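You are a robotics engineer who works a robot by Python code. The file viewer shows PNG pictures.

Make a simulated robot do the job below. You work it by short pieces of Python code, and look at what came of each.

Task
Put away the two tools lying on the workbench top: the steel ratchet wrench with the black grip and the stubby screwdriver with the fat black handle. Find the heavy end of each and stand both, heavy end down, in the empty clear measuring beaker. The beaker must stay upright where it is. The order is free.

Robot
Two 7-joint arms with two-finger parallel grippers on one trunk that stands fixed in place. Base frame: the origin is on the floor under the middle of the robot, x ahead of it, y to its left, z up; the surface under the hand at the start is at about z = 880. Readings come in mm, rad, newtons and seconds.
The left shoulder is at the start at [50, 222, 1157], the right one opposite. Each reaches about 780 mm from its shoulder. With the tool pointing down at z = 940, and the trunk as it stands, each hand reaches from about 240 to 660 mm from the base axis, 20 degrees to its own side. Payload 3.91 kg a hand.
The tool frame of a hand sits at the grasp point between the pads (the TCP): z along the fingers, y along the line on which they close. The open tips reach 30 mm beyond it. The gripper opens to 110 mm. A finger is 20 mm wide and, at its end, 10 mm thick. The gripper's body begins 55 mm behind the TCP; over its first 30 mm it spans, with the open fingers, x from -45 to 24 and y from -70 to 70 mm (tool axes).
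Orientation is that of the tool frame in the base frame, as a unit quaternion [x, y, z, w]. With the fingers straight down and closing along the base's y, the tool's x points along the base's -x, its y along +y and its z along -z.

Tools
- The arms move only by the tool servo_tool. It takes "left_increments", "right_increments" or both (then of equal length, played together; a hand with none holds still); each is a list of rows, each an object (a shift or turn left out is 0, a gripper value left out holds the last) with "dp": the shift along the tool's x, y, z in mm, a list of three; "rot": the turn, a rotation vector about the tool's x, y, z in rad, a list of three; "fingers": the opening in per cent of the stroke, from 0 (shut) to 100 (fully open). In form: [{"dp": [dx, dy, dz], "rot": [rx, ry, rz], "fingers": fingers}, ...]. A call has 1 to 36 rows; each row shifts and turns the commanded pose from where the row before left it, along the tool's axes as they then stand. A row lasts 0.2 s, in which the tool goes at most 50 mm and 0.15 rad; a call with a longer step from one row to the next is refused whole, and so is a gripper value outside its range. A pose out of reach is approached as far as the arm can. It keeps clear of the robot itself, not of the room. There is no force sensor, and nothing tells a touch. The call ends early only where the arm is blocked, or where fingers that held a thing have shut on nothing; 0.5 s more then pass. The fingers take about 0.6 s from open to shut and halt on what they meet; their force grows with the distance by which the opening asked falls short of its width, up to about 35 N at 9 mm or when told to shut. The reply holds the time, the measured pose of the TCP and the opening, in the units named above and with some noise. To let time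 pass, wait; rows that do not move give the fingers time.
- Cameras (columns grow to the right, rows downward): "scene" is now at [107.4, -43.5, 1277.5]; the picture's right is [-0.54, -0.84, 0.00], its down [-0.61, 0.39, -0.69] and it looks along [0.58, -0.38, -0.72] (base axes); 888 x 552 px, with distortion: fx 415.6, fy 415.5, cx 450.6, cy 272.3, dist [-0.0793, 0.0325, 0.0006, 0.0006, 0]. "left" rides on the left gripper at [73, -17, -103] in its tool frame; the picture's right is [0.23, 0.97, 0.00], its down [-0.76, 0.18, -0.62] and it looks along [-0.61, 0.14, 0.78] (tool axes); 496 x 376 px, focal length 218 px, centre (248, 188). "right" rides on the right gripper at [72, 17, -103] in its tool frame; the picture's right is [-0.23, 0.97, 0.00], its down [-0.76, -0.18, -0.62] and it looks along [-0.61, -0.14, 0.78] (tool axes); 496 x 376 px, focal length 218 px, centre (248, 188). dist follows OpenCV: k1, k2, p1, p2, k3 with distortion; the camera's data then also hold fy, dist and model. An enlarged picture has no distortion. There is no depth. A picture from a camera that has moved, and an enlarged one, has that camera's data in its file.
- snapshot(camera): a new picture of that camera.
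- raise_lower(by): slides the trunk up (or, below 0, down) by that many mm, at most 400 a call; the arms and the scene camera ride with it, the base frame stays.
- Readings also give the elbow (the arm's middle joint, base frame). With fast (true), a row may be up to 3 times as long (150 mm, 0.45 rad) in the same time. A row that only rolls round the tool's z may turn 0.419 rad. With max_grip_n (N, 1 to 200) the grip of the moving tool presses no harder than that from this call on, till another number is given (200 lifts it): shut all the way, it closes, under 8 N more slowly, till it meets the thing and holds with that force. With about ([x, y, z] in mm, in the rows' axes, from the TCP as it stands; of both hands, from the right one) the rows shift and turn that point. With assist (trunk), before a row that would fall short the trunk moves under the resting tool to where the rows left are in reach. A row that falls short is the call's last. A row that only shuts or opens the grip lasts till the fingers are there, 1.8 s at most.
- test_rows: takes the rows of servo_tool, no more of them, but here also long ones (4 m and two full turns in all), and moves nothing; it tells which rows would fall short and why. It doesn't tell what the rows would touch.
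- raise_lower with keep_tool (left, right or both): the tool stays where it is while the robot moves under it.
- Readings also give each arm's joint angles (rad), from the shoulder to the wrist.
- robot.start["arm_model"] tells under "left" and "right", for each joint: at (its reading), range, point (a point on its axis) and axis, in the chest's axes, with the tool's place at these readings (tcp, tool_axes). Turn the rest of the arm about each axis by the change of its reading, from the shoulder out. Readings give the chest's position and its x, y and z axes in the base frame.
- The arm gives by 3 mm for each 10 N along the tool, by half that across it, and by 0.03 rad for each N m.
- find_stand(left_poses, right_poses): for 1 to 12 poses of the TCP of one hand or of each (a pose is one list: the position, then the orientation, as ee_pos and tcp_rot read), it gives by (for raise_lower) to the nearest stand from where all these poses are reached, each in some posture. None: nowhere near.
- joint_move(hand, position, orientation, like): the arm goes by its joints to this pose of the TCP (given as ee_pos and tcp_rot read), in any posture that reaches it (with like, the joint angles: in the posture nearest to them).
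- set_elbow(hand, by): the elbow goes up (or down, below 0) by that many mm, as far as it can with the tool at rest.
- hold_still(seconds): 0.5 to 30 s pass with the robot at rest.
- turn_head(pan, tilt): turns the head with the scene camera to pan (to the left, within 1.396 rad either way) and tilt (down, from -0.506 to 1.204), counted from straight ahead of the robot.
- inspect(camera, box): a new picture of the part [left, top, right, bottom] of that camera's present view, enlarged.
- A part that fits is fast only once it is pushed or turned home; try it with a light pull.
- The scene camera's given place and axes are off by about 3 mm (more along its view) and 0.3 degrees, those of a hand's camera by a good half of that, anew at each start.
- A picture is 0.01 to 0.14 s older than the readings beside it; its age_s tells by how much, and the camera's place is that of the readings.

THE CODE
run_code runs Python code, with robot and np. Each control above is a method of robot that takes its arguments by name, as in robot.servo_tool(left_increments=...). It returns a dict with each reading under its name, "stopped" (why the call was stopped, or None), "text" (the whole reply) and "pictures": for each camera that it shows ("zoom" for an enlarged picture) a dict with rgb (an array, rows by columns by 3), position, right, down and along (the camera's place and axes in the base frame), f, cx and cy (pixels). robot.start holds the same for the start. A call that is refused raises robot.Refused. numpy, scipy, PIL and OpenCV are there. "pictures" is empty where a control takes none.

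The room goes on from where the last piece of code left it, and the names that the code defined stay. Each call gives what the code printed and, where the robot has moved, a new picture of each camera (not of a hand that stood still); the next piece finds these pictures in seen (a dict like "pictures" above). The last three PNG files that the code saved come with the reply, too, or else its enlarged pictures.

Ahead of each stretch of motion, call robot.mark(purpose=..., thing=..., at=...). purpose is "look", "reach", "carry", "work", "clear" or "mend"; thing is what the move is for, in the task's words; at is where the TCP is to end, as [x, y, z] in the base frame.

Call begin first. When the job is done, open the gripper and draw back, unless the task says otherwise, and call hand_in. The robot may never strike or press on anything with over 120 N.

Request:
begin()

```text
The code runs in /workdir/runs/start0.
clock: 0.0
left_ee_pos: [403.4, 25.9, 1187.2]
left_tcp_rot: [-0.001, 1.0, 0.0, 0.0]
left_opening: 110.1
left_joint angles: [2.056, 0.281, -1.473, 1.478, -1.114, 1.829, -1.859]
left_elbow: [305.9, 289.7, 1291.3]
right_ee_pos: [354.0, -382.3, 1095.7]
right_tcp_rot: [0.001, 1.0, 0.0, 0.0]
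right_opening: 109.8
right_joint angles: [-0.157, 1.967, 0.34, 1.929, -1.145, 1.585, -2.681]
right_elbow: [87.0, -494.5, 1272.5]
trunk travel left (down, up): [-399.0, 84.0]
chest position: [-0.2, -0.8, 1156.7]
chest axes: [[1.0, 0.0, 0.0], [0.0, 1.0, 0.0], [0.0, 0.0, 1.0]]
head pan, tilt: [-0.572, 0.806]
at 0 s; pictures: scene, right, left
```

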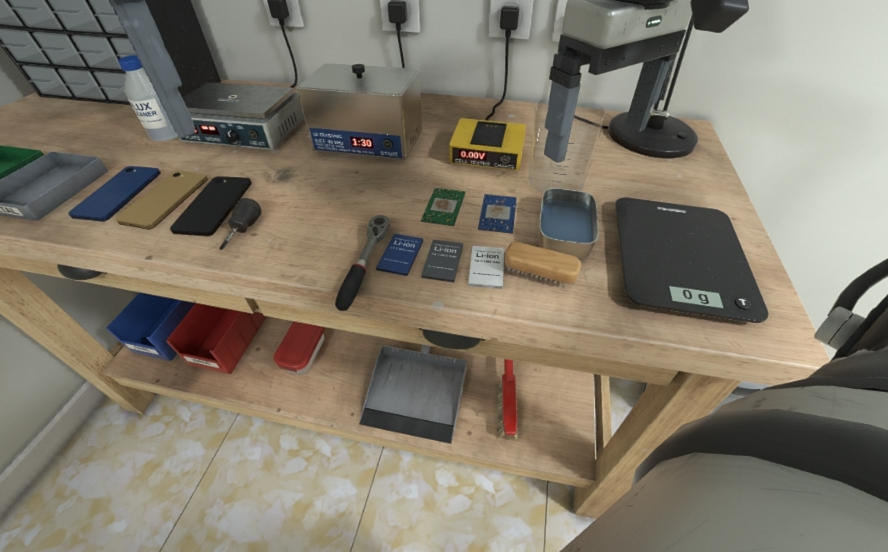

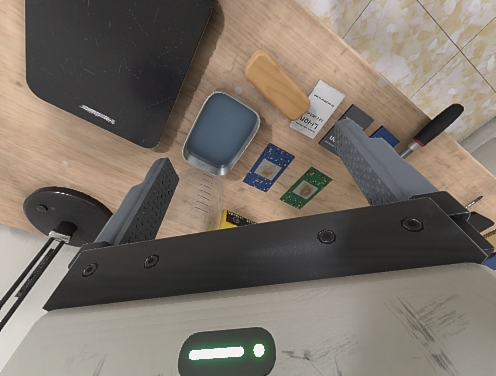

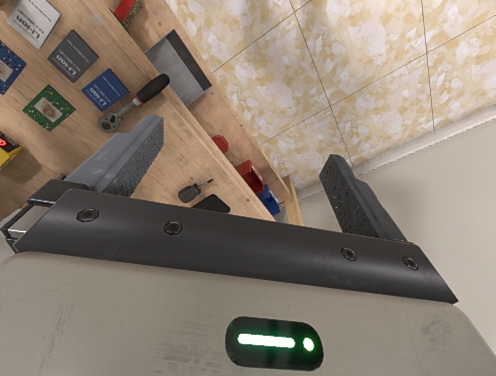

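```python
from PIL import Image
print(robot.start.keys())
print(robot.start['arm_model'])
for k,p in robot.start['pictures'].items():
    print(k,{a:b for a,b in p.items() if a!='rgb'})
def save(p,name):
    Image.fromarray(p['rgb']).save(name)
z1=robot.inspect(camera='scene',box=[300,195,440,325])['pictures']['zoom']; save(z1,'z1.png')
z2=robot.inspect(camera='scene',box=[190,180,290,265])['pictures']['zoom']; save(z2,'z2.png')
z3=robot.inspect(camera='scene',box=[490,70,650,270])['pictures']['zoom']; save(z3,'z3.png')
for z in (z1,z2,z3): print({a:b for a,b in z.items() if a!='rgb'}, z['rgb'].shape)
```

```text
dict_keys(['stopped', 'text', 'clock', 'left_ee_pos', 'left_tcp_rot', 'left_opening', 'left_joint angles', 'left_elbow', 'right_ee_pos', 'right_tcp_rot', 'right_opening', 'right_joint angles', 'right_elbow', 'trunk travel left (down, up)', 'chest position', 'chest axes', 'head pan, tilt', 'pictures', 'arm_model'])
{'left': {'at': [2.05652, 0.2817, -1.47271, 1.47882, -1.11352, 1.82893, -1.85895], 'range': [[-1.15192, 2.96706], [-0.40143, 2.56563], [-2.56563, 2.56563], [0.03491, 2.51327], [-2.86234, 2.86234], [-2.00713, 2.00713], [-3.00197, 3.00197]], 'point': [[50.0, 157.8, 0.0], [50.0, 222.2, 0.0], [125.8, 247.1, 40.0], [306.8, 285.8, 137.8], [348.8, 207.7, 169.9], [402.8, 26.3, 220.1], [402.9, 26.3, 165.1]], 'axis': [[0.0, -1.0, 0.0], [-0.4669, 0.0, 0.8843], [-0.8495, -0.2779, -0.4485], [0.4887, -0.0941, -0.8674], [-0.2761, 0.9264, -0.256], [0.9584, 0.2856, -0.0001], [-0.0001, 0.0008, 1.0]], 'slides': [False, False, False, False, False, False, False], 'tcp': [402.9, 26.2, 30.1], 'tool_axes': [[-1.0, -0.0015, -0.0001], [-0.0015, 1.0, -0.0008], [0.0001, -0.0008, -1.0]]}, 'right': {'at': [-0.15638, 1.96768, 0.34104, 1.92876, -1.14511, 1.58476, -2.681], 'range': [[-1.15192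, 2.96706], [-0.40143, 2.56563], [-2.56563, 2.56563], [0.03491, 2.51327], [-2.86234, 2.86234], [-2.00713, 2.00713], [-3.00197, 3.00197]], 'point': [[50.0, -157.8, 0.0], [50.0, -222.2, 0.0], [55.4, -304.6, 34.1], [87.5, -494.1, 116.8], [178.0, -469.6, 126.4], [353.5, -382.6, 129.1], [353.5, -382.6, 74.1]], 'axis': [[0.0, -1.0, 0.0], [-0.9878, 0.0, 0.1558], [0.0602, -0.9223, 0.3818], [-0.195, 0.3643, 0.9106], [0.8958, 0.4442, 0.0142], [-0.4442, 0.8959, 0.0], [0.0001, 0.0001, -1.0]], 'slides': [False, False, False, False, False, False, False], 'tcp': [353.5, -382.5, -60.9], 'tool_axes': [[-1.0, 0.0003, -0.0001], [0.0003, 1.0, 0.0001], [0.0001, 0.0001, -1.0]]}}
scene {'position': array([ 107.4,  -43.5, 1277.5]), 'right': array([-0.5423, -0.8402,  0.    ]), 'down': array([-0.6068,  0.3917, -0.6917]), 'along': array([ 0.5811, -0.3751, -0.7222]), 'f': 415.6, 'cx': 450.6, 'cy': 272.3, 'fy': 415.5, 'dist': array([-0.0793,  0.0325,  0.0006,  0.0006,  0.    ]), 'model': 'radial', 'age_s': 0.051}
right {'position': array([ 282.3, -364.5, 1199.7]), 'right': array([0.2269, 0.9739, 0.0012]), 'down': array([ 0.7617, -0.1781,  0.623 ]), 'along': array([ 0.607 , -0.1404, -0.7822]), 'f': 218.5, 'cx': 248.0, 'cy': 188.0, 'age_s': 0.043}
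left {'position': array([ 329.8,    8.8, 1291.2]), 'right': array([-0.2293,  0.9733, -0.001 ]), 'down': array([0.7614, 0.18  , 0.6228]), 'along': array([ 0.6064,  0.1421, -0.7824]), 'f': 218.5, 'cx': 248.0, 'cy': 188.0, 'age_s': 0.04}
{'position': array([ 107.4,  -43.5, 1277.5]), 'right': array([-0.5423, -0.8402,  0.    ]), 'down': array([-0.6068,  0.3917, -0.6917]), 'along': array([ 0.5811, -0.3751, -0.7222]), 'f': 1735.0, 'cx': 784.6, 'cy': 327.1, 'age_s': 0.051} (549, 888, 3)
{'position': array([ 107.4,  -43.5, 1277.5]), 'right': array([-0.5423, -0.8402,  0.    ]), 'down': array([-0.6068,  0.3917, -0.6917]), 'along': array([ 0.5811, -0.3751, -0.7222]), 'f': 2595.7, 'cx': 1792.0, 'cy': 595.9, 'age_s': 0.051} (549, 888, 3)
{'position': array([ 107.4,  -43.5, 1277.5]), 'right': array([-0.5423, -0.8402,  0.    ]), 'down': array([-0.6068,  0.3917, -0.6917]), 'along': array([ 0.5811, -0.3751, -0.7222]), 'f': 1104.6, 'cx': 118.0, 'cy': 555.5, 'age_s': 0.051} (549, 888, 3)
at 0 s; pictures: z1.png, z2.png, z3.png
```

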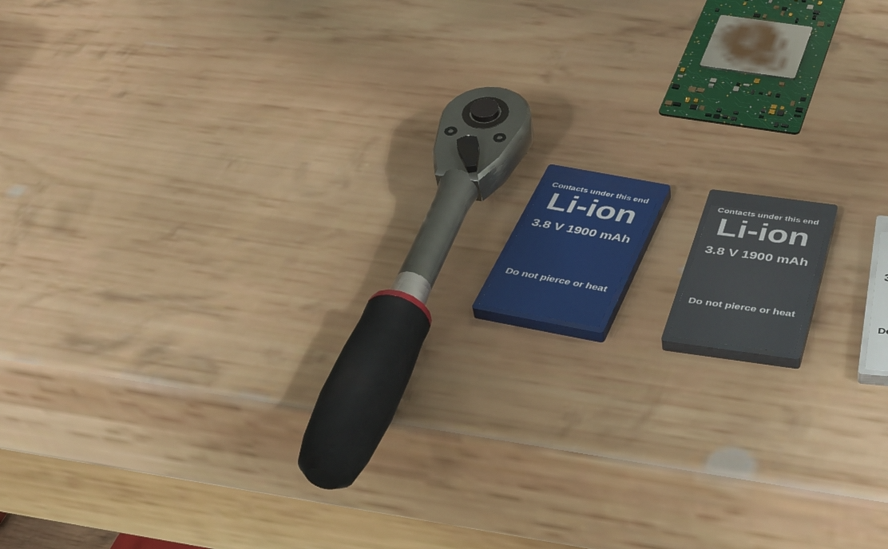

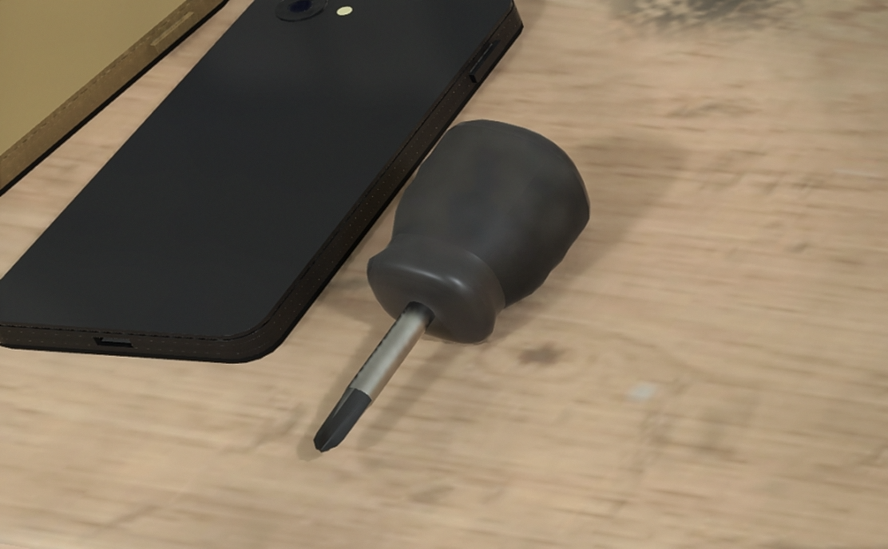

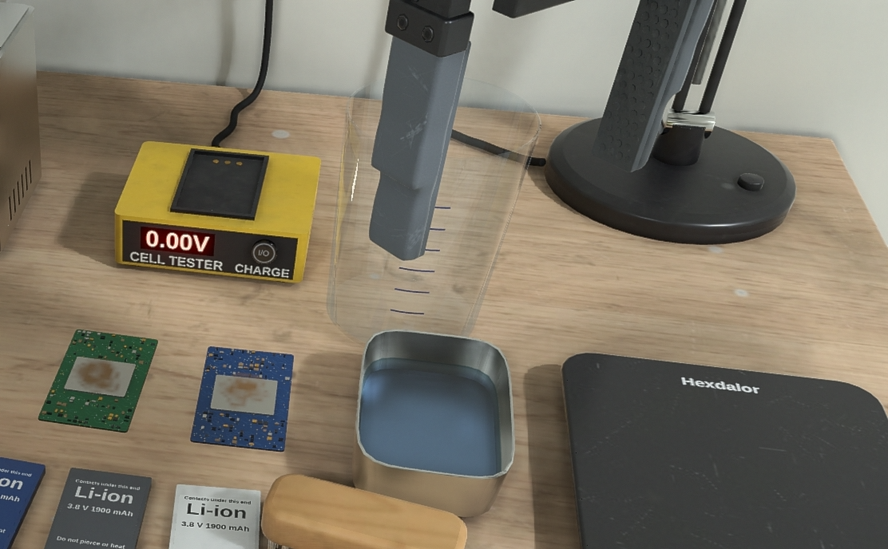

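```python
import cv2
from scipy.spatial.transform import Rotation as Rot
def ray(p,u,v):
    if 'dist' in p:
        K=np.array([[p['f'],0,p['cx']],[0,p['fy'],p['cy']],[0,0,1]])
        x,y=cv2.undistortPoints(np.array([[[u,v]]],float),K,np.array(p['dist']))[0,0]
    else:
        x=(u-p['cx'])/p['f']; y=(v-p['cy'])/p['f']
    d=p['along']+x*p['right']+y*p['down']
    return np.array(p['position'],float),d/np.linalg.norm(d)
def onz(p,u,v,z):
    o,d=ray(p,u,v); return o+d*(z-o[2])/d[2]
def proj(p,X):
    X=np.atleast_2d(X)-p['position']
    x=X@p['right']/(X@p['along']); y=X@p['down']/(X@p['along'])
    if 'dist' in p:
        k1,k2,p1,p2,k3=p['dist']; r2=x*x+y*y; s=1+k1*r2+k2*r2*r2
        x,y=x*s+2*p1*x*y+p2*(r2+2*x*x), y*s+p1*(r2+2*y*y)+2*p2*x*y
    return np.stack([x*p['f']+p['cx'],y*p['f']+p['cy']],-1)
def tri(*obs):
    A=np.zeros((3,3));b=np.zeros(3);rs=[]
    for p,u,v in obs:
        o,d=ray(p,u,v);M=np.eye(3)-np.outer(d,d);A+=M;b+=M@o;rs.append((o,M))
    X=np.linalg.solve(A,b)
    return X,[float(np.linalg.norm(M@(X-o))) for o,M in rs]
np.set_printoptions(precision=3,suppress=True)
S0=robot.start['pictures']
r1=robot.inspect(camera='right',box=[140,120,290,250])['pictures']['zoom']; save(r1,'r1.png')
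l1=robot.inspect(camera='left',box=[80,55,190,145])['pictures']['zoom']; save(l1,'l1.png')
l2=robot.inspect(camera='left',box=[160,160,240,220])['pictures']['zoom']; save(l2,'l2.png')
print(r1['rgb'].shape)
```

```text
(376, 496, 3)
at 0 s; pictures: r1.png, l1.png, l2.png
```

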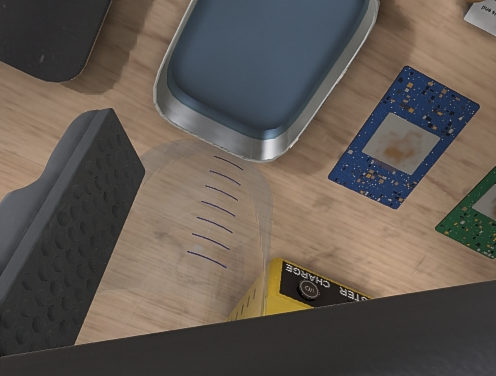

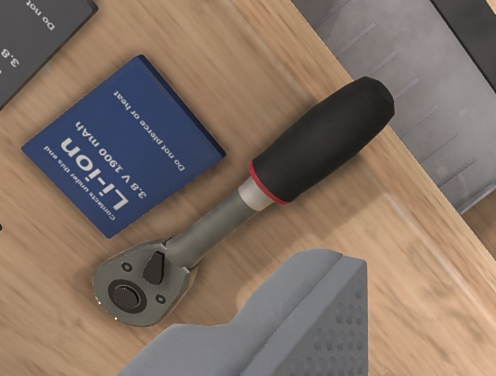

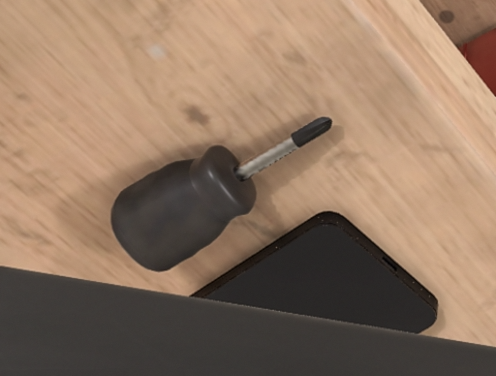

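```python
print('ratchet button',tri((z1,484,108),(l1,126,297)))
print('ratchet screw L',tri((z1,450,131),(l1,161,299)))
print('ratchet screw R',tri((z1,499,138),(l1,127,267)))
print('ratchet red ring top',tri((z1,402,295),(l1,264,190)))
print('ratchet end',tri((z1,325,478),(l1,381,89)))
print('blue batt corners',tri((z1,550,165),(l1,109,238)),tri((z1,671,185),(l1,22,148)),tri((z1,473,308),(l1,223,159)))
print('sd tip',tri((z2,319,448),(l2,331,122)))
print('sd shaft base',tri((z2,419,313),(l2,241,173)))
print('sd black start',tri((z2,360,394),(l2,296,139)))
print('knot',tri((z2,540,354),(l2,196,114)), tri((z2,641,391),(l2,156,52)))
print('sd back', tri((z2,525,150),(l2,125,240)))
print('blue pcb',tri((z3,207,347),(r1,398,209)),tri((z3,294,354),(r1,329,177)),tri((z3,285,450),(r1,406,65)))
print('ticks')
for a,b in [((407,313),(228,163)),((412,291),(226,178)),((417,270),(221,193)),((421,250),(218,208))]:
    print(tri((z3,*a),(r1,*b)))
for pt in [(0,250),(200,281),(400,317),(600,352),(800,380),(828,355),(712,125)]:
    print(pt,onz(S0['scene'],*pt,880))
```

```text
ratchet button (array([ 544.894, -206.607,  908.677]), [0.9650212259528831, 0.9650212259527392])
ratchet screw L (array([ 544.081, -193.365,  905.426]), [1.1448238047945023, 1.1448238047946113])
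ratchet screw R (array([ 532.214, -205.617,  905.261]), [1.205614704264045, 1.2056147042642233])
ratchet red ring top (array([ 488.077, -149.25 ,  898.443]), [0.4495030484811196, 0.44950304848116535])
ratchet end (array([ 439.205, -103.037,  891.852]), [1.174533837868713, 1.1745338378686179])
blue batt corners (array([ 529.206, -221.039,  888.141]), [0.9717727876808248, 0.9717727876808024]) (array([ 497.604, -250.141,  888.154]), [0.5627241114202918, 0.5627241114201845]) (array([ 483.815, -169.818,  885.552]), [0.962295388431222, 0.9622953884311866])
sd tip (array([636.049,   0.552, 887.124]), [1.4268256775272503, 1.426825677527244])
sd shaft base (array([662.069, -28.972, 893.993]), [1.36473491564422, 1.3647349156442068])
sd black start (array([643.373, -11.128, 891.687]), [1.1620013108134168, 1.1620013108134049])
knot (array([645.985, -48.659, 884.218]), [1.4637011642688136, 1.46370116426874]) (array([622.755, -64.775, 882.563]), [1.5802584113294709, 1.580258411329444])
sd back (array([692.189, -65.8  , 907.51 ]), [2.7290480190776196, 2.729048019077671])
blue pcb (array([ 545.348, -389.443,  881.846]), [1.3826779963189488, 1.38267799631909]) (array([ 508.212, -426.497,  884.462]), [1.205360071537693, 1.2053600715375277]) (array([ 443.761, -367.412,  883.61 ]), [1.6189071220441418, 1.6189071220441642])
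ticks
(array([ 464.022, -469.955,  920.147]), [1.6425183316883787, 1.642518331688344])
(array([ 462.683, -468.306,  935.886]), [1.5543861259823075, 1.5543861259822045])
(array([ 462.697, -468.903,  948.726]), [1.8040052194465117, 1.8040052194464902])
(array([ 462.518, -468.404,  961.139]), [1.8844987638718798, 1.8844987638718071])
(0, 250) [826.582 283.563 880.   ]
(200, 281) [595.129  39.457 880.   ]
(400, 317) [ 397.69  -158.423  880.   ]
(600, 352) [ 230.929 -324.163  880.   ]
(800, 380) [  81.763 -483.59   880.   ]
(828, 355) [  79.843 -544.699  880.   ]
(712, 125) [ 490.426 -948.266  880.   ]
at 0 s; pictures: none, as the robot has not moved
```

```python
z4=robot.inspect(camera='scene',box=[520,85,620,145])['pictures']['zoom']; save(z4,'z4.png')
z5=robot.inspect(camera='scene',box=[510,145,610,205])['pictures']['zoom']; save(z5,'z5.png')
r2=robot.inspect(camera='right',box=[390,90,480,170])['pictures']['zoom']; save(r2,'r2.png')
```

```text
at 0 s; pictures: z4.png, z5.png, r2.png
```

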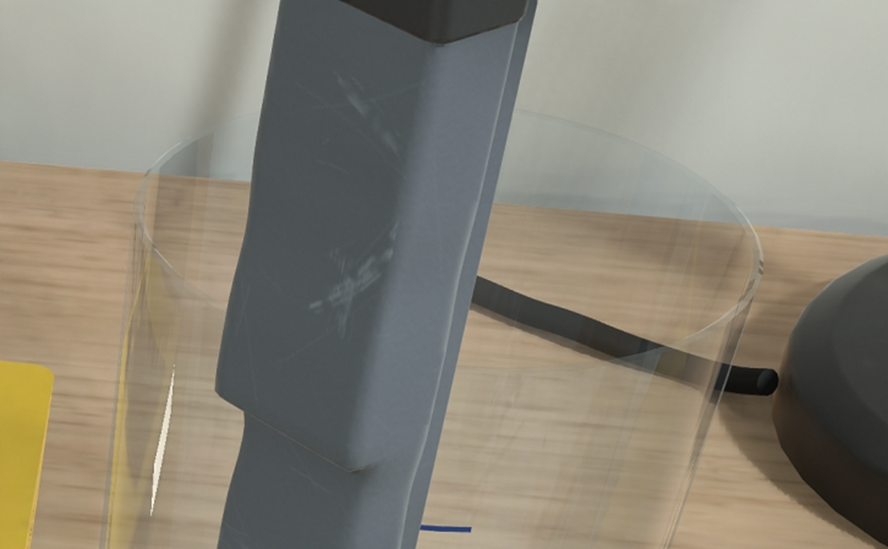

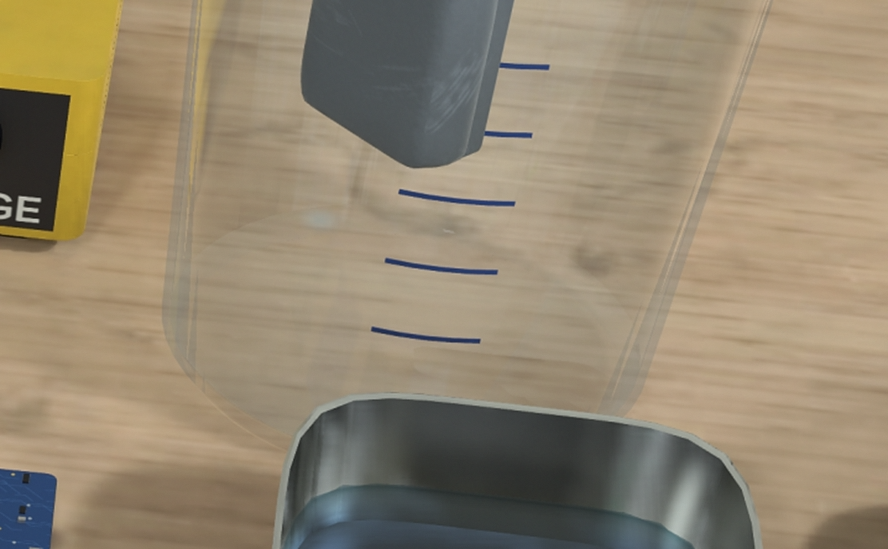

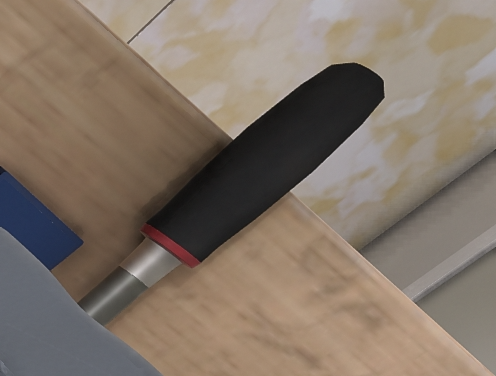

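```python
from scipy.optimize import least_squares
rim=[(137,205),(143,178),(163,155),(183,141),(150,247),(175,276),(530,112),(600,130),(680,167),(735,207),(757,240),(763,265),(752,297),(725,322),(680,344),(600,364)]
base5=[(163,315),(172,352),(200,392),(235,422),(272,444),(628,413),(643,385)]
baser=[(143,158),(160,143),(185,137),(268,180),(273,200)]
side=[(z5,190,0),(z5,177,160),(z5,166,270),(z5,772,5),(z5,713,180),(z5,668,310),(z4,105,540),(z4,122,350),(z4,722,410),(z4,672,540),(r1,272,230)]
def res(q):
    cx,cy,r,h,rb=q;o=[]
    for u,v in rim: o.append(np.hypot(*(onz(z4,u,v,h)[:2]-[cx,cy]))-r)
    for u,v in base5: o.append(np.hypot(*(onz(z5,u,v,881)[:2]-[cx,cy]))-rb)
    for u,v in baser: o.append(np.hypot(*(onz(r1,u,v,881)[:2]-[cx,cy]))-rb)
    for p,u,v in side:
        oo,d=ray(p,u,v); dn=d[:2]/np.linalg.norm(d[:2]); w=np.array([cx,cy])-oo[:2]
        t=(w@dn)/np.linalg.norm(d[:2]); zz=oo[2]+t*d[2]
        o.append(abs(dn[0]*w[1]-dn[1]*w[0])-(rb+(r-rb)*(zz-881)/(h-881)))
    return o
f=least_squares(res,[490,-500,45,1020,45]);print(f.x,np.round(f.fun,1))
def overlay(p,polys,name,scale=1):
    im=p['rgb'].copy()
    if scale!=1: im=cv2.resize(im,None,fx=scale,fy=scale,interpolation=cv2.INTER_CUBIC)
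    for P in polys:
        uv=proj(p,P)*scale
        if len(uv)==1: cv2.circle(im,tuple(int(a) for a in np.round(uv[0])),3,(255,0,0),1)
        else: cv2.polylines(im,[np.round(uv).astype(np.int32)],False,(255,0,0),1)
    Image.fromarray(im).save(name)
def circ(c,r,z): 
    t=np.linspace(0,2*np.pi,80);return np.stack([c[0]+r*np.cos(t),c[1]+r*np.sin(t),z+0*t],-1)
cx,cy,r,h,rb=f.x
overlay(z3,[circ((cx,cy),r,h),circ((cx,cy),rb,881)],'o1.png')
overlay(r1,[circ((cx,cy),r,h),circ((cx,cy),rb,881)],'o2.png',2)
z6=robot.inspect(camera='scene',box=[480,0,800,200])['pictures']['zoom']; save(z6,'z6.png')
```

```text
[ 507.47  -511.956   51.888 1009.175   45.393] [-0.5 -0.1 -0.3 -0.3 -0.4 -0.2  0.1  0.2 -0.6 -0.2 -0.   0.3  0.3  0.1
 -0.3 -0.4 -0.2 -1.  -1.3 -1.  -0.5  0.4  0.9 -3.2 -1.2 -0.6  1.6  2.1
  0.6  0.1  0.1  0.6  0.8  0.7 -0.7 -0.4  1.3  0.4  2.6]
at 0 s; pictures: o1.png, o2.png, z6.png
```

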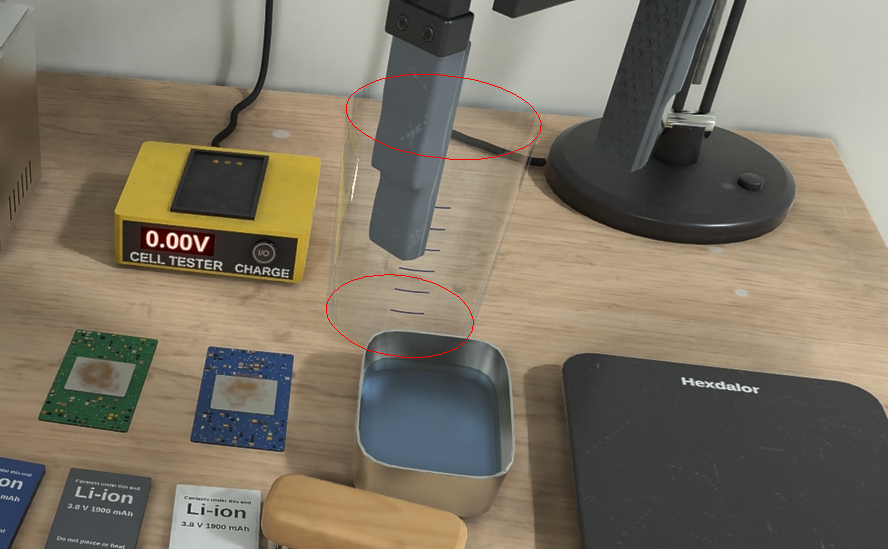

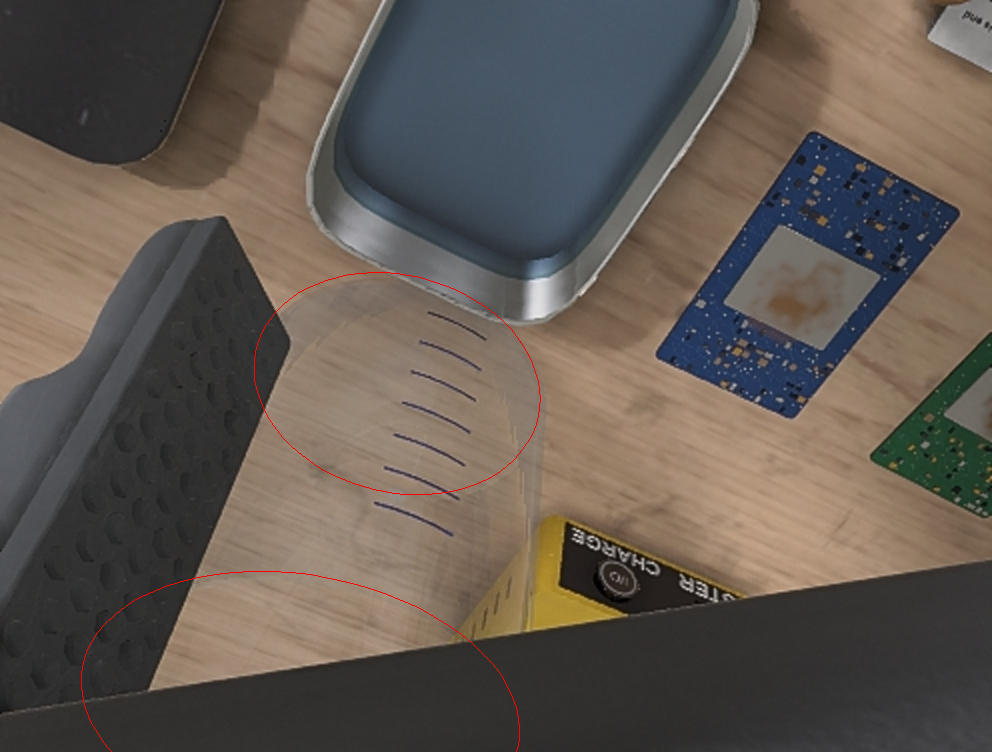

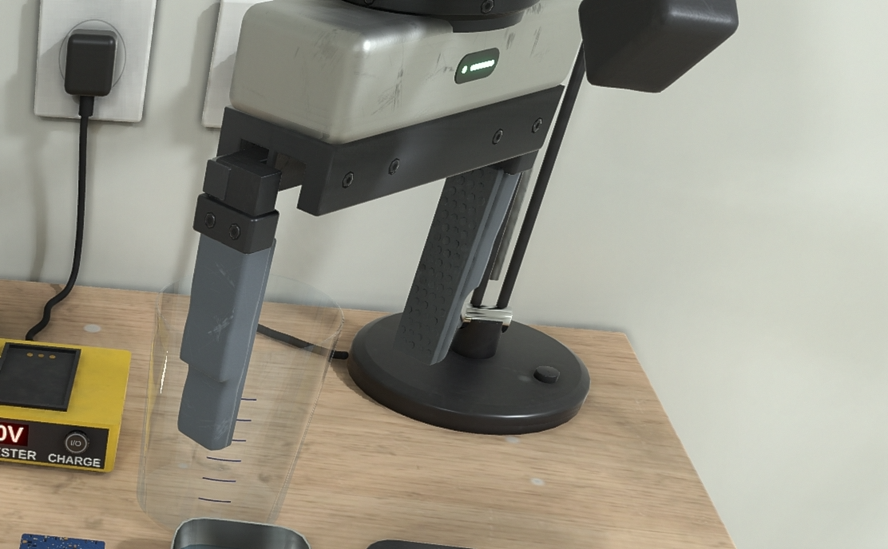

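```python
for a,b in [((407,313),(221,193)),((412,291),(218,208)),((417,270),(215,224))]:
    X,e=tri((z3,*a),(r1,*b)); print(X,e,np.hypot(X[0]-cx,X[1]-cy))
zs=robot.inspect(camera='scene',box=[205,192,279,254])['pictures']['zoom']
ze=robot.inspect(camera='scene',box=[130,215,330,325])['pictures']['zoom']; save(ze,'ze.png')
le=robot.inspect(camera='left',box=[165,130,285,220])['pictures']['zoom']; Image.fromarray(le['rgb']).resize((992,752),Image.BICUBIC).save('le.png')
robot.mark(purpose='look',thing='the space above the measuring beaker',at=[354,-382,1096])
o=robot.turn_head(pan=-0.572,tilt=0.42); print(o['text'])
```

```text
[ 485.394 -487.321  906.628] [4.462692153944261, 4.462692153944367] 33.07895491621592
[ 483.659 -485.685  923.126] [4.268268357367687, 4.268268357367878] 35.45603613719046
[ 482.502 -484.516  938.193] [4.407042883692417, 4.407042883692433] 37.098885180031196
clock: 1.3
left_ee_pos: [403.4, 25.9, 1187.2]
left_tcp_rot: [-0.001, 1.0, 0.0, 0.0]
left_opening: 110.1
left_joint angles: [2.056, 0.281, -1.473, 1.478, -1.114, 1.829, -1.859]
left_elbow: [305.9, 289.7, 1291.3]
right_ee_pos: [354.0, -382.3, 1095.7]
right_tcp_rot: [0.001, 1.0, 0.0, 0.0]
right_opening: 109.8
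right_joint angles: [-0.157, 1.967, 0.34, 1.929, -1.145, 1.585, -2.681]
right_elbow: [87.0, -494.5, 1272.5]
trunk travel left (down, up): [-399.0, 84.0]
chest position: [-0.2, -0.8, 1156.7]
chest axes: [[1.0, 0.0, 0.0], [0.0, 1.0, 0.0], [0.0, 0.0, 1.0]]
head pan, tilt: [-0.572, 0.421]
at 1 s; pictures: scene, ze.png, le.png
```

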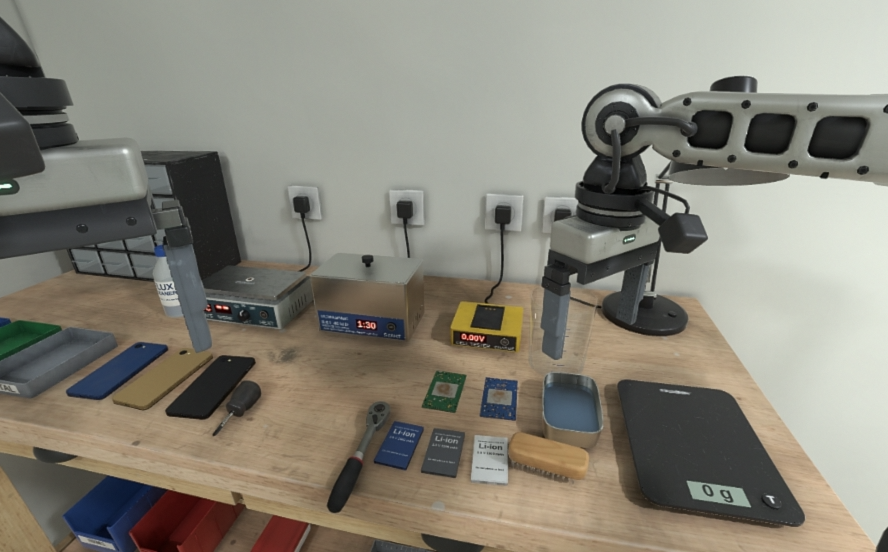

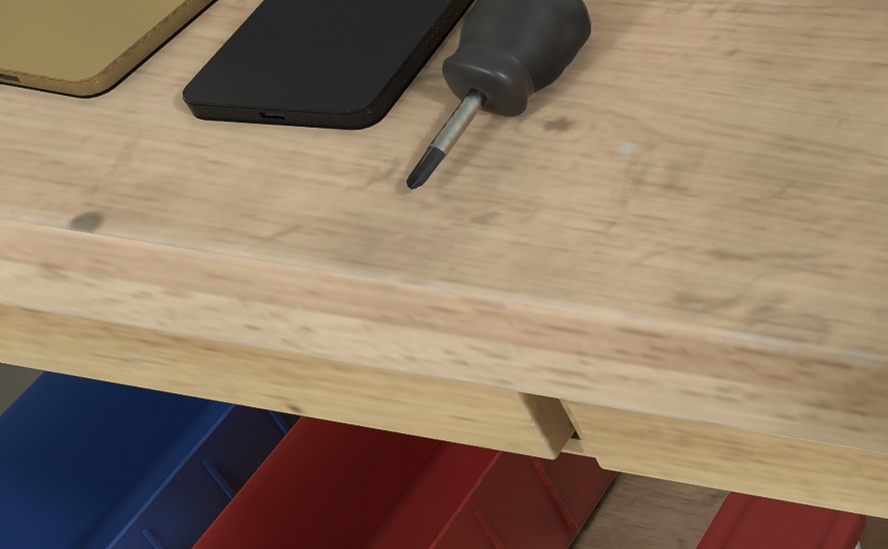

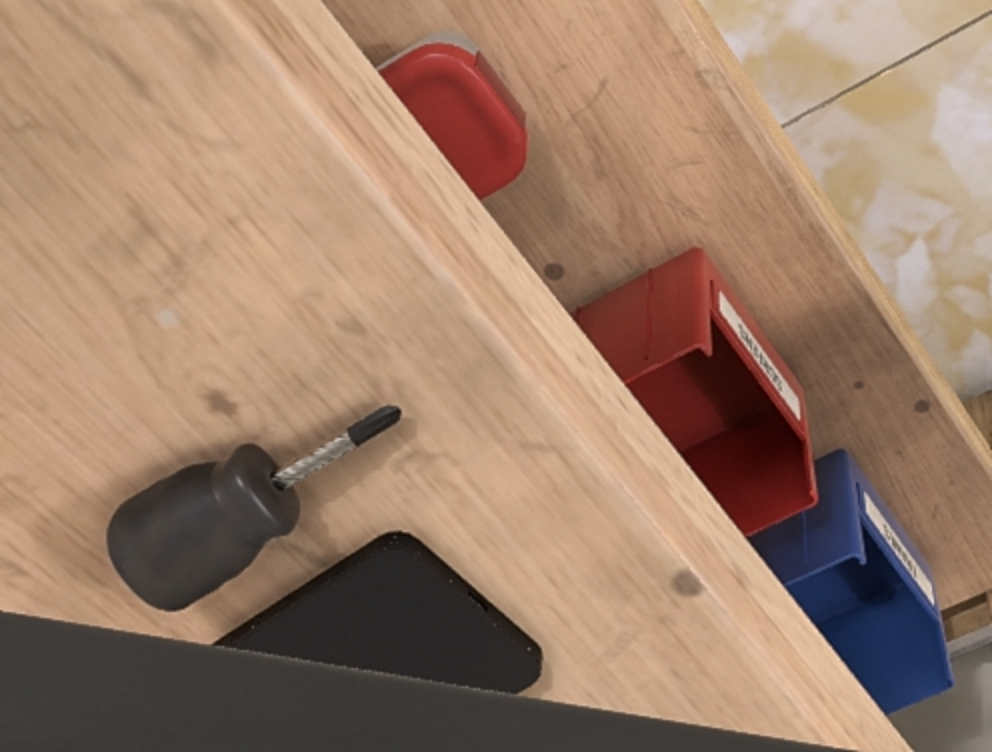

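```python
S1=seen['scene']; print({a:b for a,b in S1.items() if a!='rgb'})
print('lamp base',onz(S1,645,312,895))
for z in (1150,1180,1200,1220,1240): print(z,onz(S1,663,177,z),onz(S1,791,177,z))
for u,v in [(0,220),(400,278),(888,358)]: 
    X=onz(ze,u,v,881); print('edge',X,(X[0]-X[1])*0.7071)
for u,v in [(235,0),(430,265),(700,640)]: 
    X=onz(le,u/2,v/2,881); print('edge l',X,(X[0]-X[1])*0.7071)
print('knot2',tri((ze,87,222),(le,686/2,582/2)))
for u,v in [(275,348),(400,195),(522,30)]: print('phone',onz(z2,u,v,881))
print('tip on z', [onz(z2,319,448,z) for z in (882,884,886)])
print('tip on z l', [onz(l2,331,122,z) for z in (882,884,886)])
for a,b in [((407,313),(226,178)),((412,291),(221,193)),((417,270),(218,208))]:
    X,e=tri((z3,*a),(r1,*b)); print(X,e,np.hypot(X[0]-cx,X[1]-cy))
zl=robot.inspect(camera='scene',box=[600,60,840,220])['pictures']['zoom']; save(zl,'zl.png')
zg=robot.inspect(camera='scene',box=[0,120,260,370])['pictures']['zoom']; save(zg,'zg.png')
zg2=robot.inspect(camera='scene',box=[500,170,740,380])['pictures']['zoom']; save(zg2,'zg2.png')
```

```text
{'position': array([ 117.6,  -50. , 1311.2]), 'right': array([-0.542, -0.84 ,  0.   ]), 'down': array([-0.343,  0.222, -0.913]), 'along': array([ 0.767, -0.495, -0.409]), 'f': 415.6, 'cx': 450.6, 'cy': 272.3, 'fy': 415.5, 'dist': array([-0.079,  0.033,  0.001,  0.001,  0.   ]), 'model': 'radial', 'age_s': 0.045}
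lamp base [ 515.83  -780.648  895.   ]
1150 [ 585.281 -867.474 1150.   ] [  445.358 -1124.778  1150.   ]
1180 [ 498.243 -715.338 1180.   ] [ 384.361 -924.758 1180.   ]
1200 [ 440.218 -613.915 1200.   ] [ 343.696 -791.41  1200.   ]
1220 [ 382.194 -512.491 1220.   ] [ 303.032 -658.063 1220.   ]
1240 [ 324.169 -411.068 1240.   ] [ 262.367 -524.716 1240.   ]
edge [699.546 118.951 881.   ] 410.538513766389
edge [600.524  14.29  881.   ] 414.52598322130734
edge [ 484.436 -103.238  881.   ] 415.54440730456065
edge l [528.637 -55.694 881.   ] 413.1805502543813
edge l [591.385   0.331 881.   ] 417.93436751636614
edge l [707.473 101.797 881.   ] 428.27333421169504
knot2 (array([686.071,  94.043, 879.21 ]), [1.725154973553998, 1.7251549735540965])
phone [685.095   3.954 881.   ]
phone [729.59  -33.849 881.   ]
phone [786.546 -77.787 881.   ]
tip on z [array([642.283,   2.478, 882.   ]), array([639.578,   2.245, 884.   ]), array([636.873,   2.013, 886.   ])]
tip on z l [array([640.471,  -0.939, 882.   ]), array([638.953,  -0.891, 884.   ]), array([637.434,  -0.844, 886.   ])]
[ 473.865 -477.393  914.285] [1.5160009380663173, 1.5160009380663193] 48.20691357662788
[ 473.595 -477.726  928.716] [1.1067513183524023, 1.106751318352554] 48.15806949477252
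[ 472.363 -476.59   943.323] [1.0799991798909374, 1.079999179890945] 49.832384681546266
at 1 s; pictures: zl.png, zg.png, zg2.png
```

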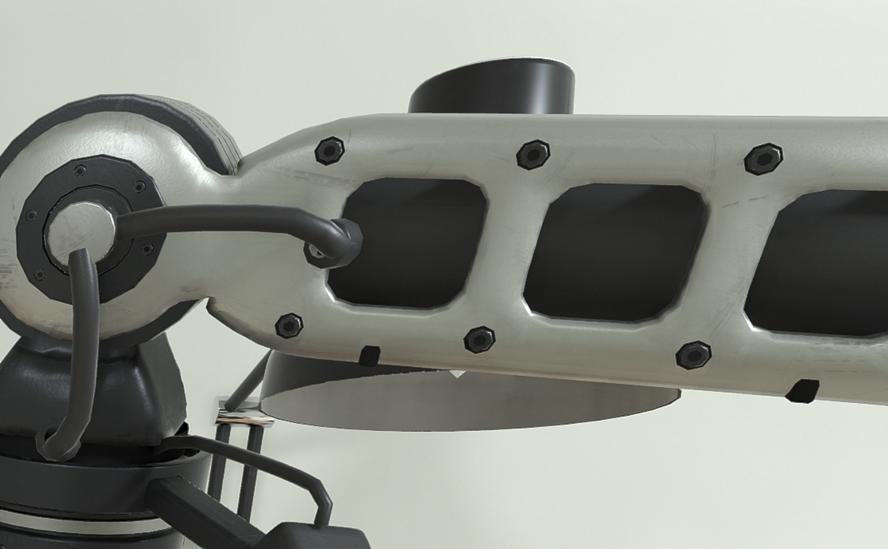

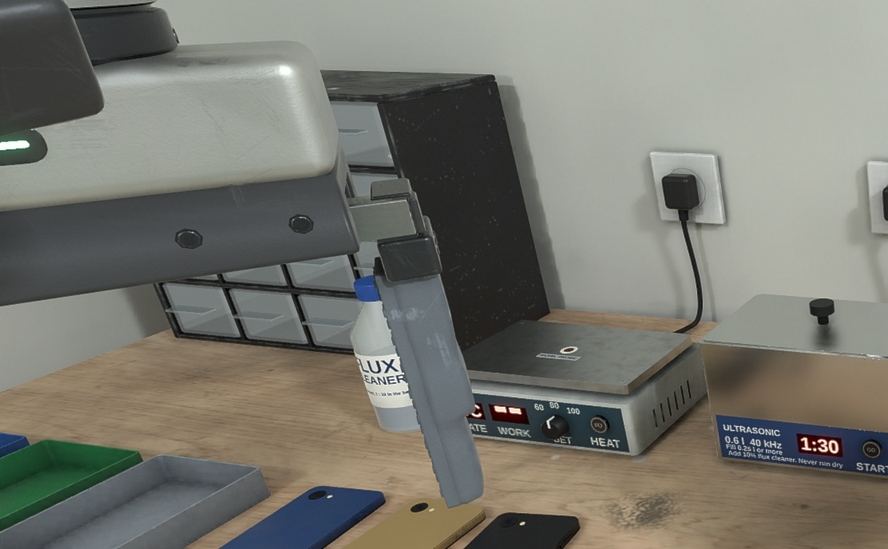

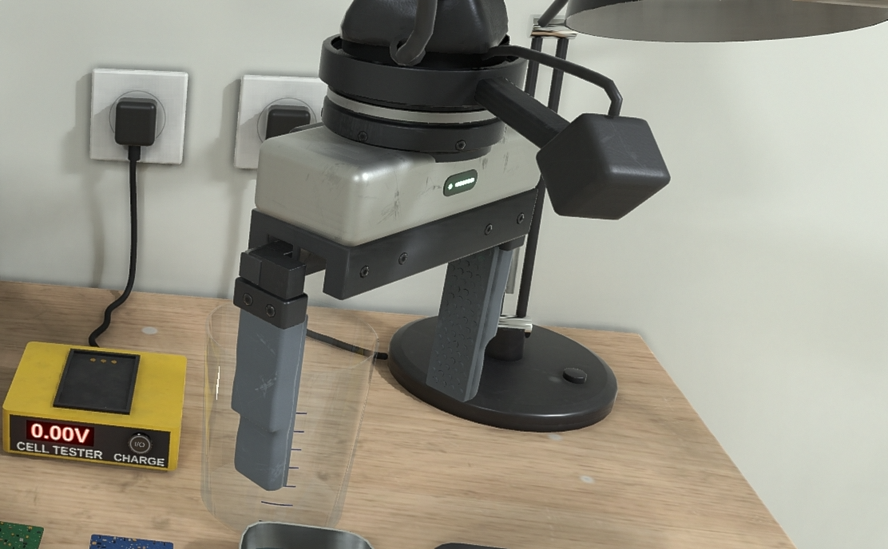

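```python
st=o
def pose(s,h='right'): return np.array(s[h+'_ee_pos'],float),Rot.from_quat(s[h+'_tcp_rot']).as_matrix()
def box(P,R,x,y,z):
    c=np.array([[a,b,d] for a in x for b in y for d in z],float)@R.T+P
    return [c[[0,1,3,2,0,4,5,7,6,4]],c[[1,5]],c[[3,7]],c[[2,6]]]
P,R=pose(st)
overlay(zg2,box(P,R,(-10,10),(55,65),(30,-55))+box(P,R,(-10,10),(-55,-65),(30,-55))+box(P,R,(-45,24),(-70,70),(-55,-85))+[np.array([P+R@[72,17,-103]])],'o1.png')
PL,RL=pose(st,'left')
overlay(zg,box(PL,RL,(-10,10),(-55,-65),(30,-55))+box(PL,RL,(-45,24),(-70,70),(-55,-85)),'o2.png')
overlay(S0['right'],box(P,R,(-10,10),(55,65),(30,-55))+box(P,R,(-10,10),(-55,-65),(30,-55)),'o3.png',2)
AM=robot.start['arm_model']['right']
def fk(q,chest=(0,0,1156.7),AM=AM):
    Rm=np.eye(3);t=np.zeros(3);pts=[]
    for i in range(7):
        a=np.array(AM['axis'][i]);a/=np.linalg.norm(a);p=np.array(AM['point'][i])
        pts.append(Rm@p+t)
        Ri=Rot.from_rotvec(a*(q[i]-AM['at'][i])).as_matrix()
        t=t+Rm@(p-Ri@p);Rm=Rm@Ri
    return Rm@np.array(AM['tcp'])+t+chest,Rm@np.array(AM['tool_axes']).T,np.array(pts)+chest
for e in (0.035,0.2,0.3,0.4,0.6,0.8):
    q=np.array(AM['at']);q[3]=e;pts=fk(q)[2];print(e,np.linalg.norm(pts[5]-pts[1]))
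```

```text
0.035 586.2205275271627
0.2 586.6832228684138
0.3 585.0209495960293
0.4 581.8968257836938
0.6 571.2979246222018
0.8 554.9925124140599
at 1 s; pictures: o1.png, o2.png, o3.png
```

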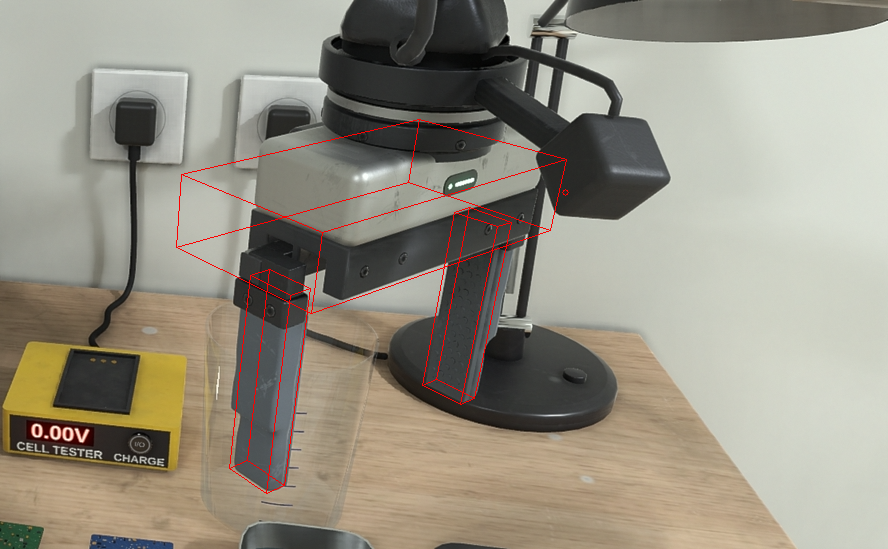

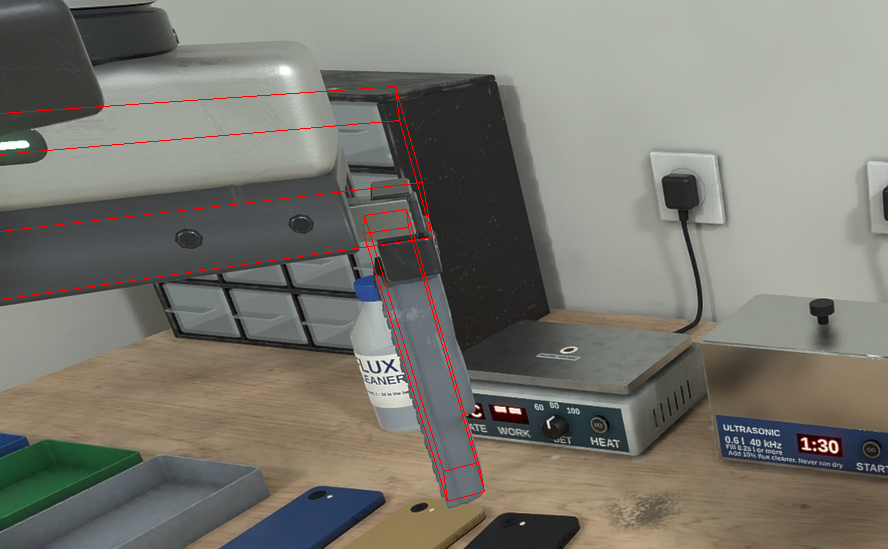

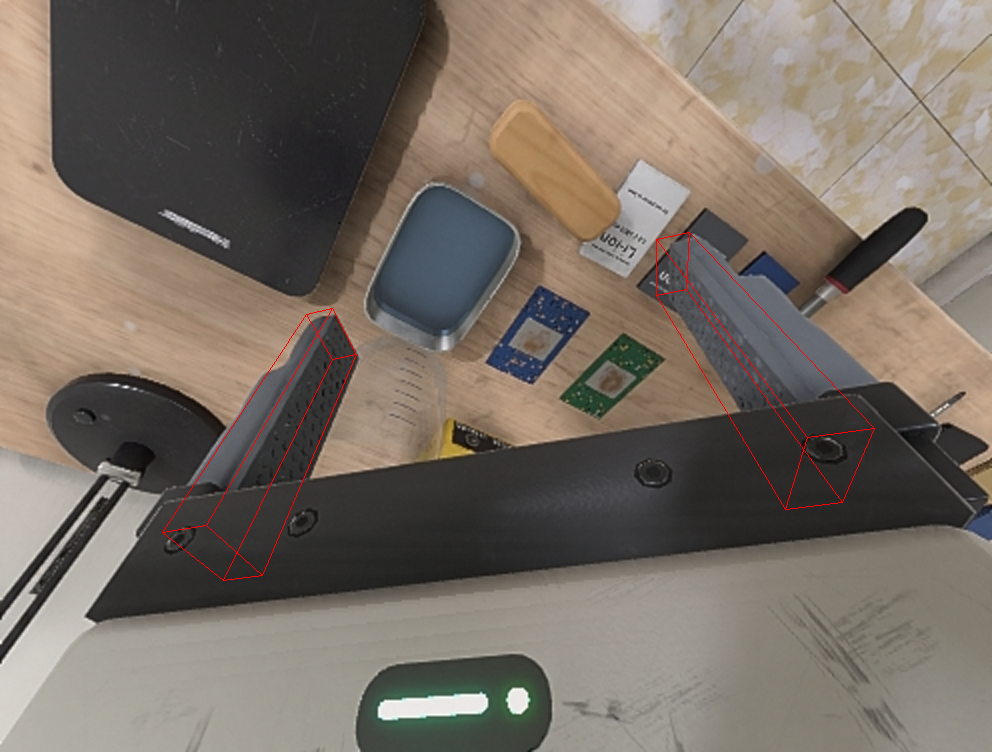

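```python
def big(p,name,s=2): Image.fromarray(p['rgb']).resize((p['rgb'].shape[1]*s,p['rgb'].shape[0]*s),Image.BICUBIC).save(name)
r3=robot.inspect(camera='right',box=[413,165,496,228])['pictures']['zoom']; big(r3,'r3.png')
r4=robot.inspect(camera='right',box=[238,135,338,215])['pictures']['zoom']; big(r4,'r4.png')
l4=robot.inspect(camera='left',box=[0,35,110,135])['pictures']['zoom']; big(l4,'l4.png')
```

```text
at 1 s; pictures: r3.png, r4.png, l4.png
```

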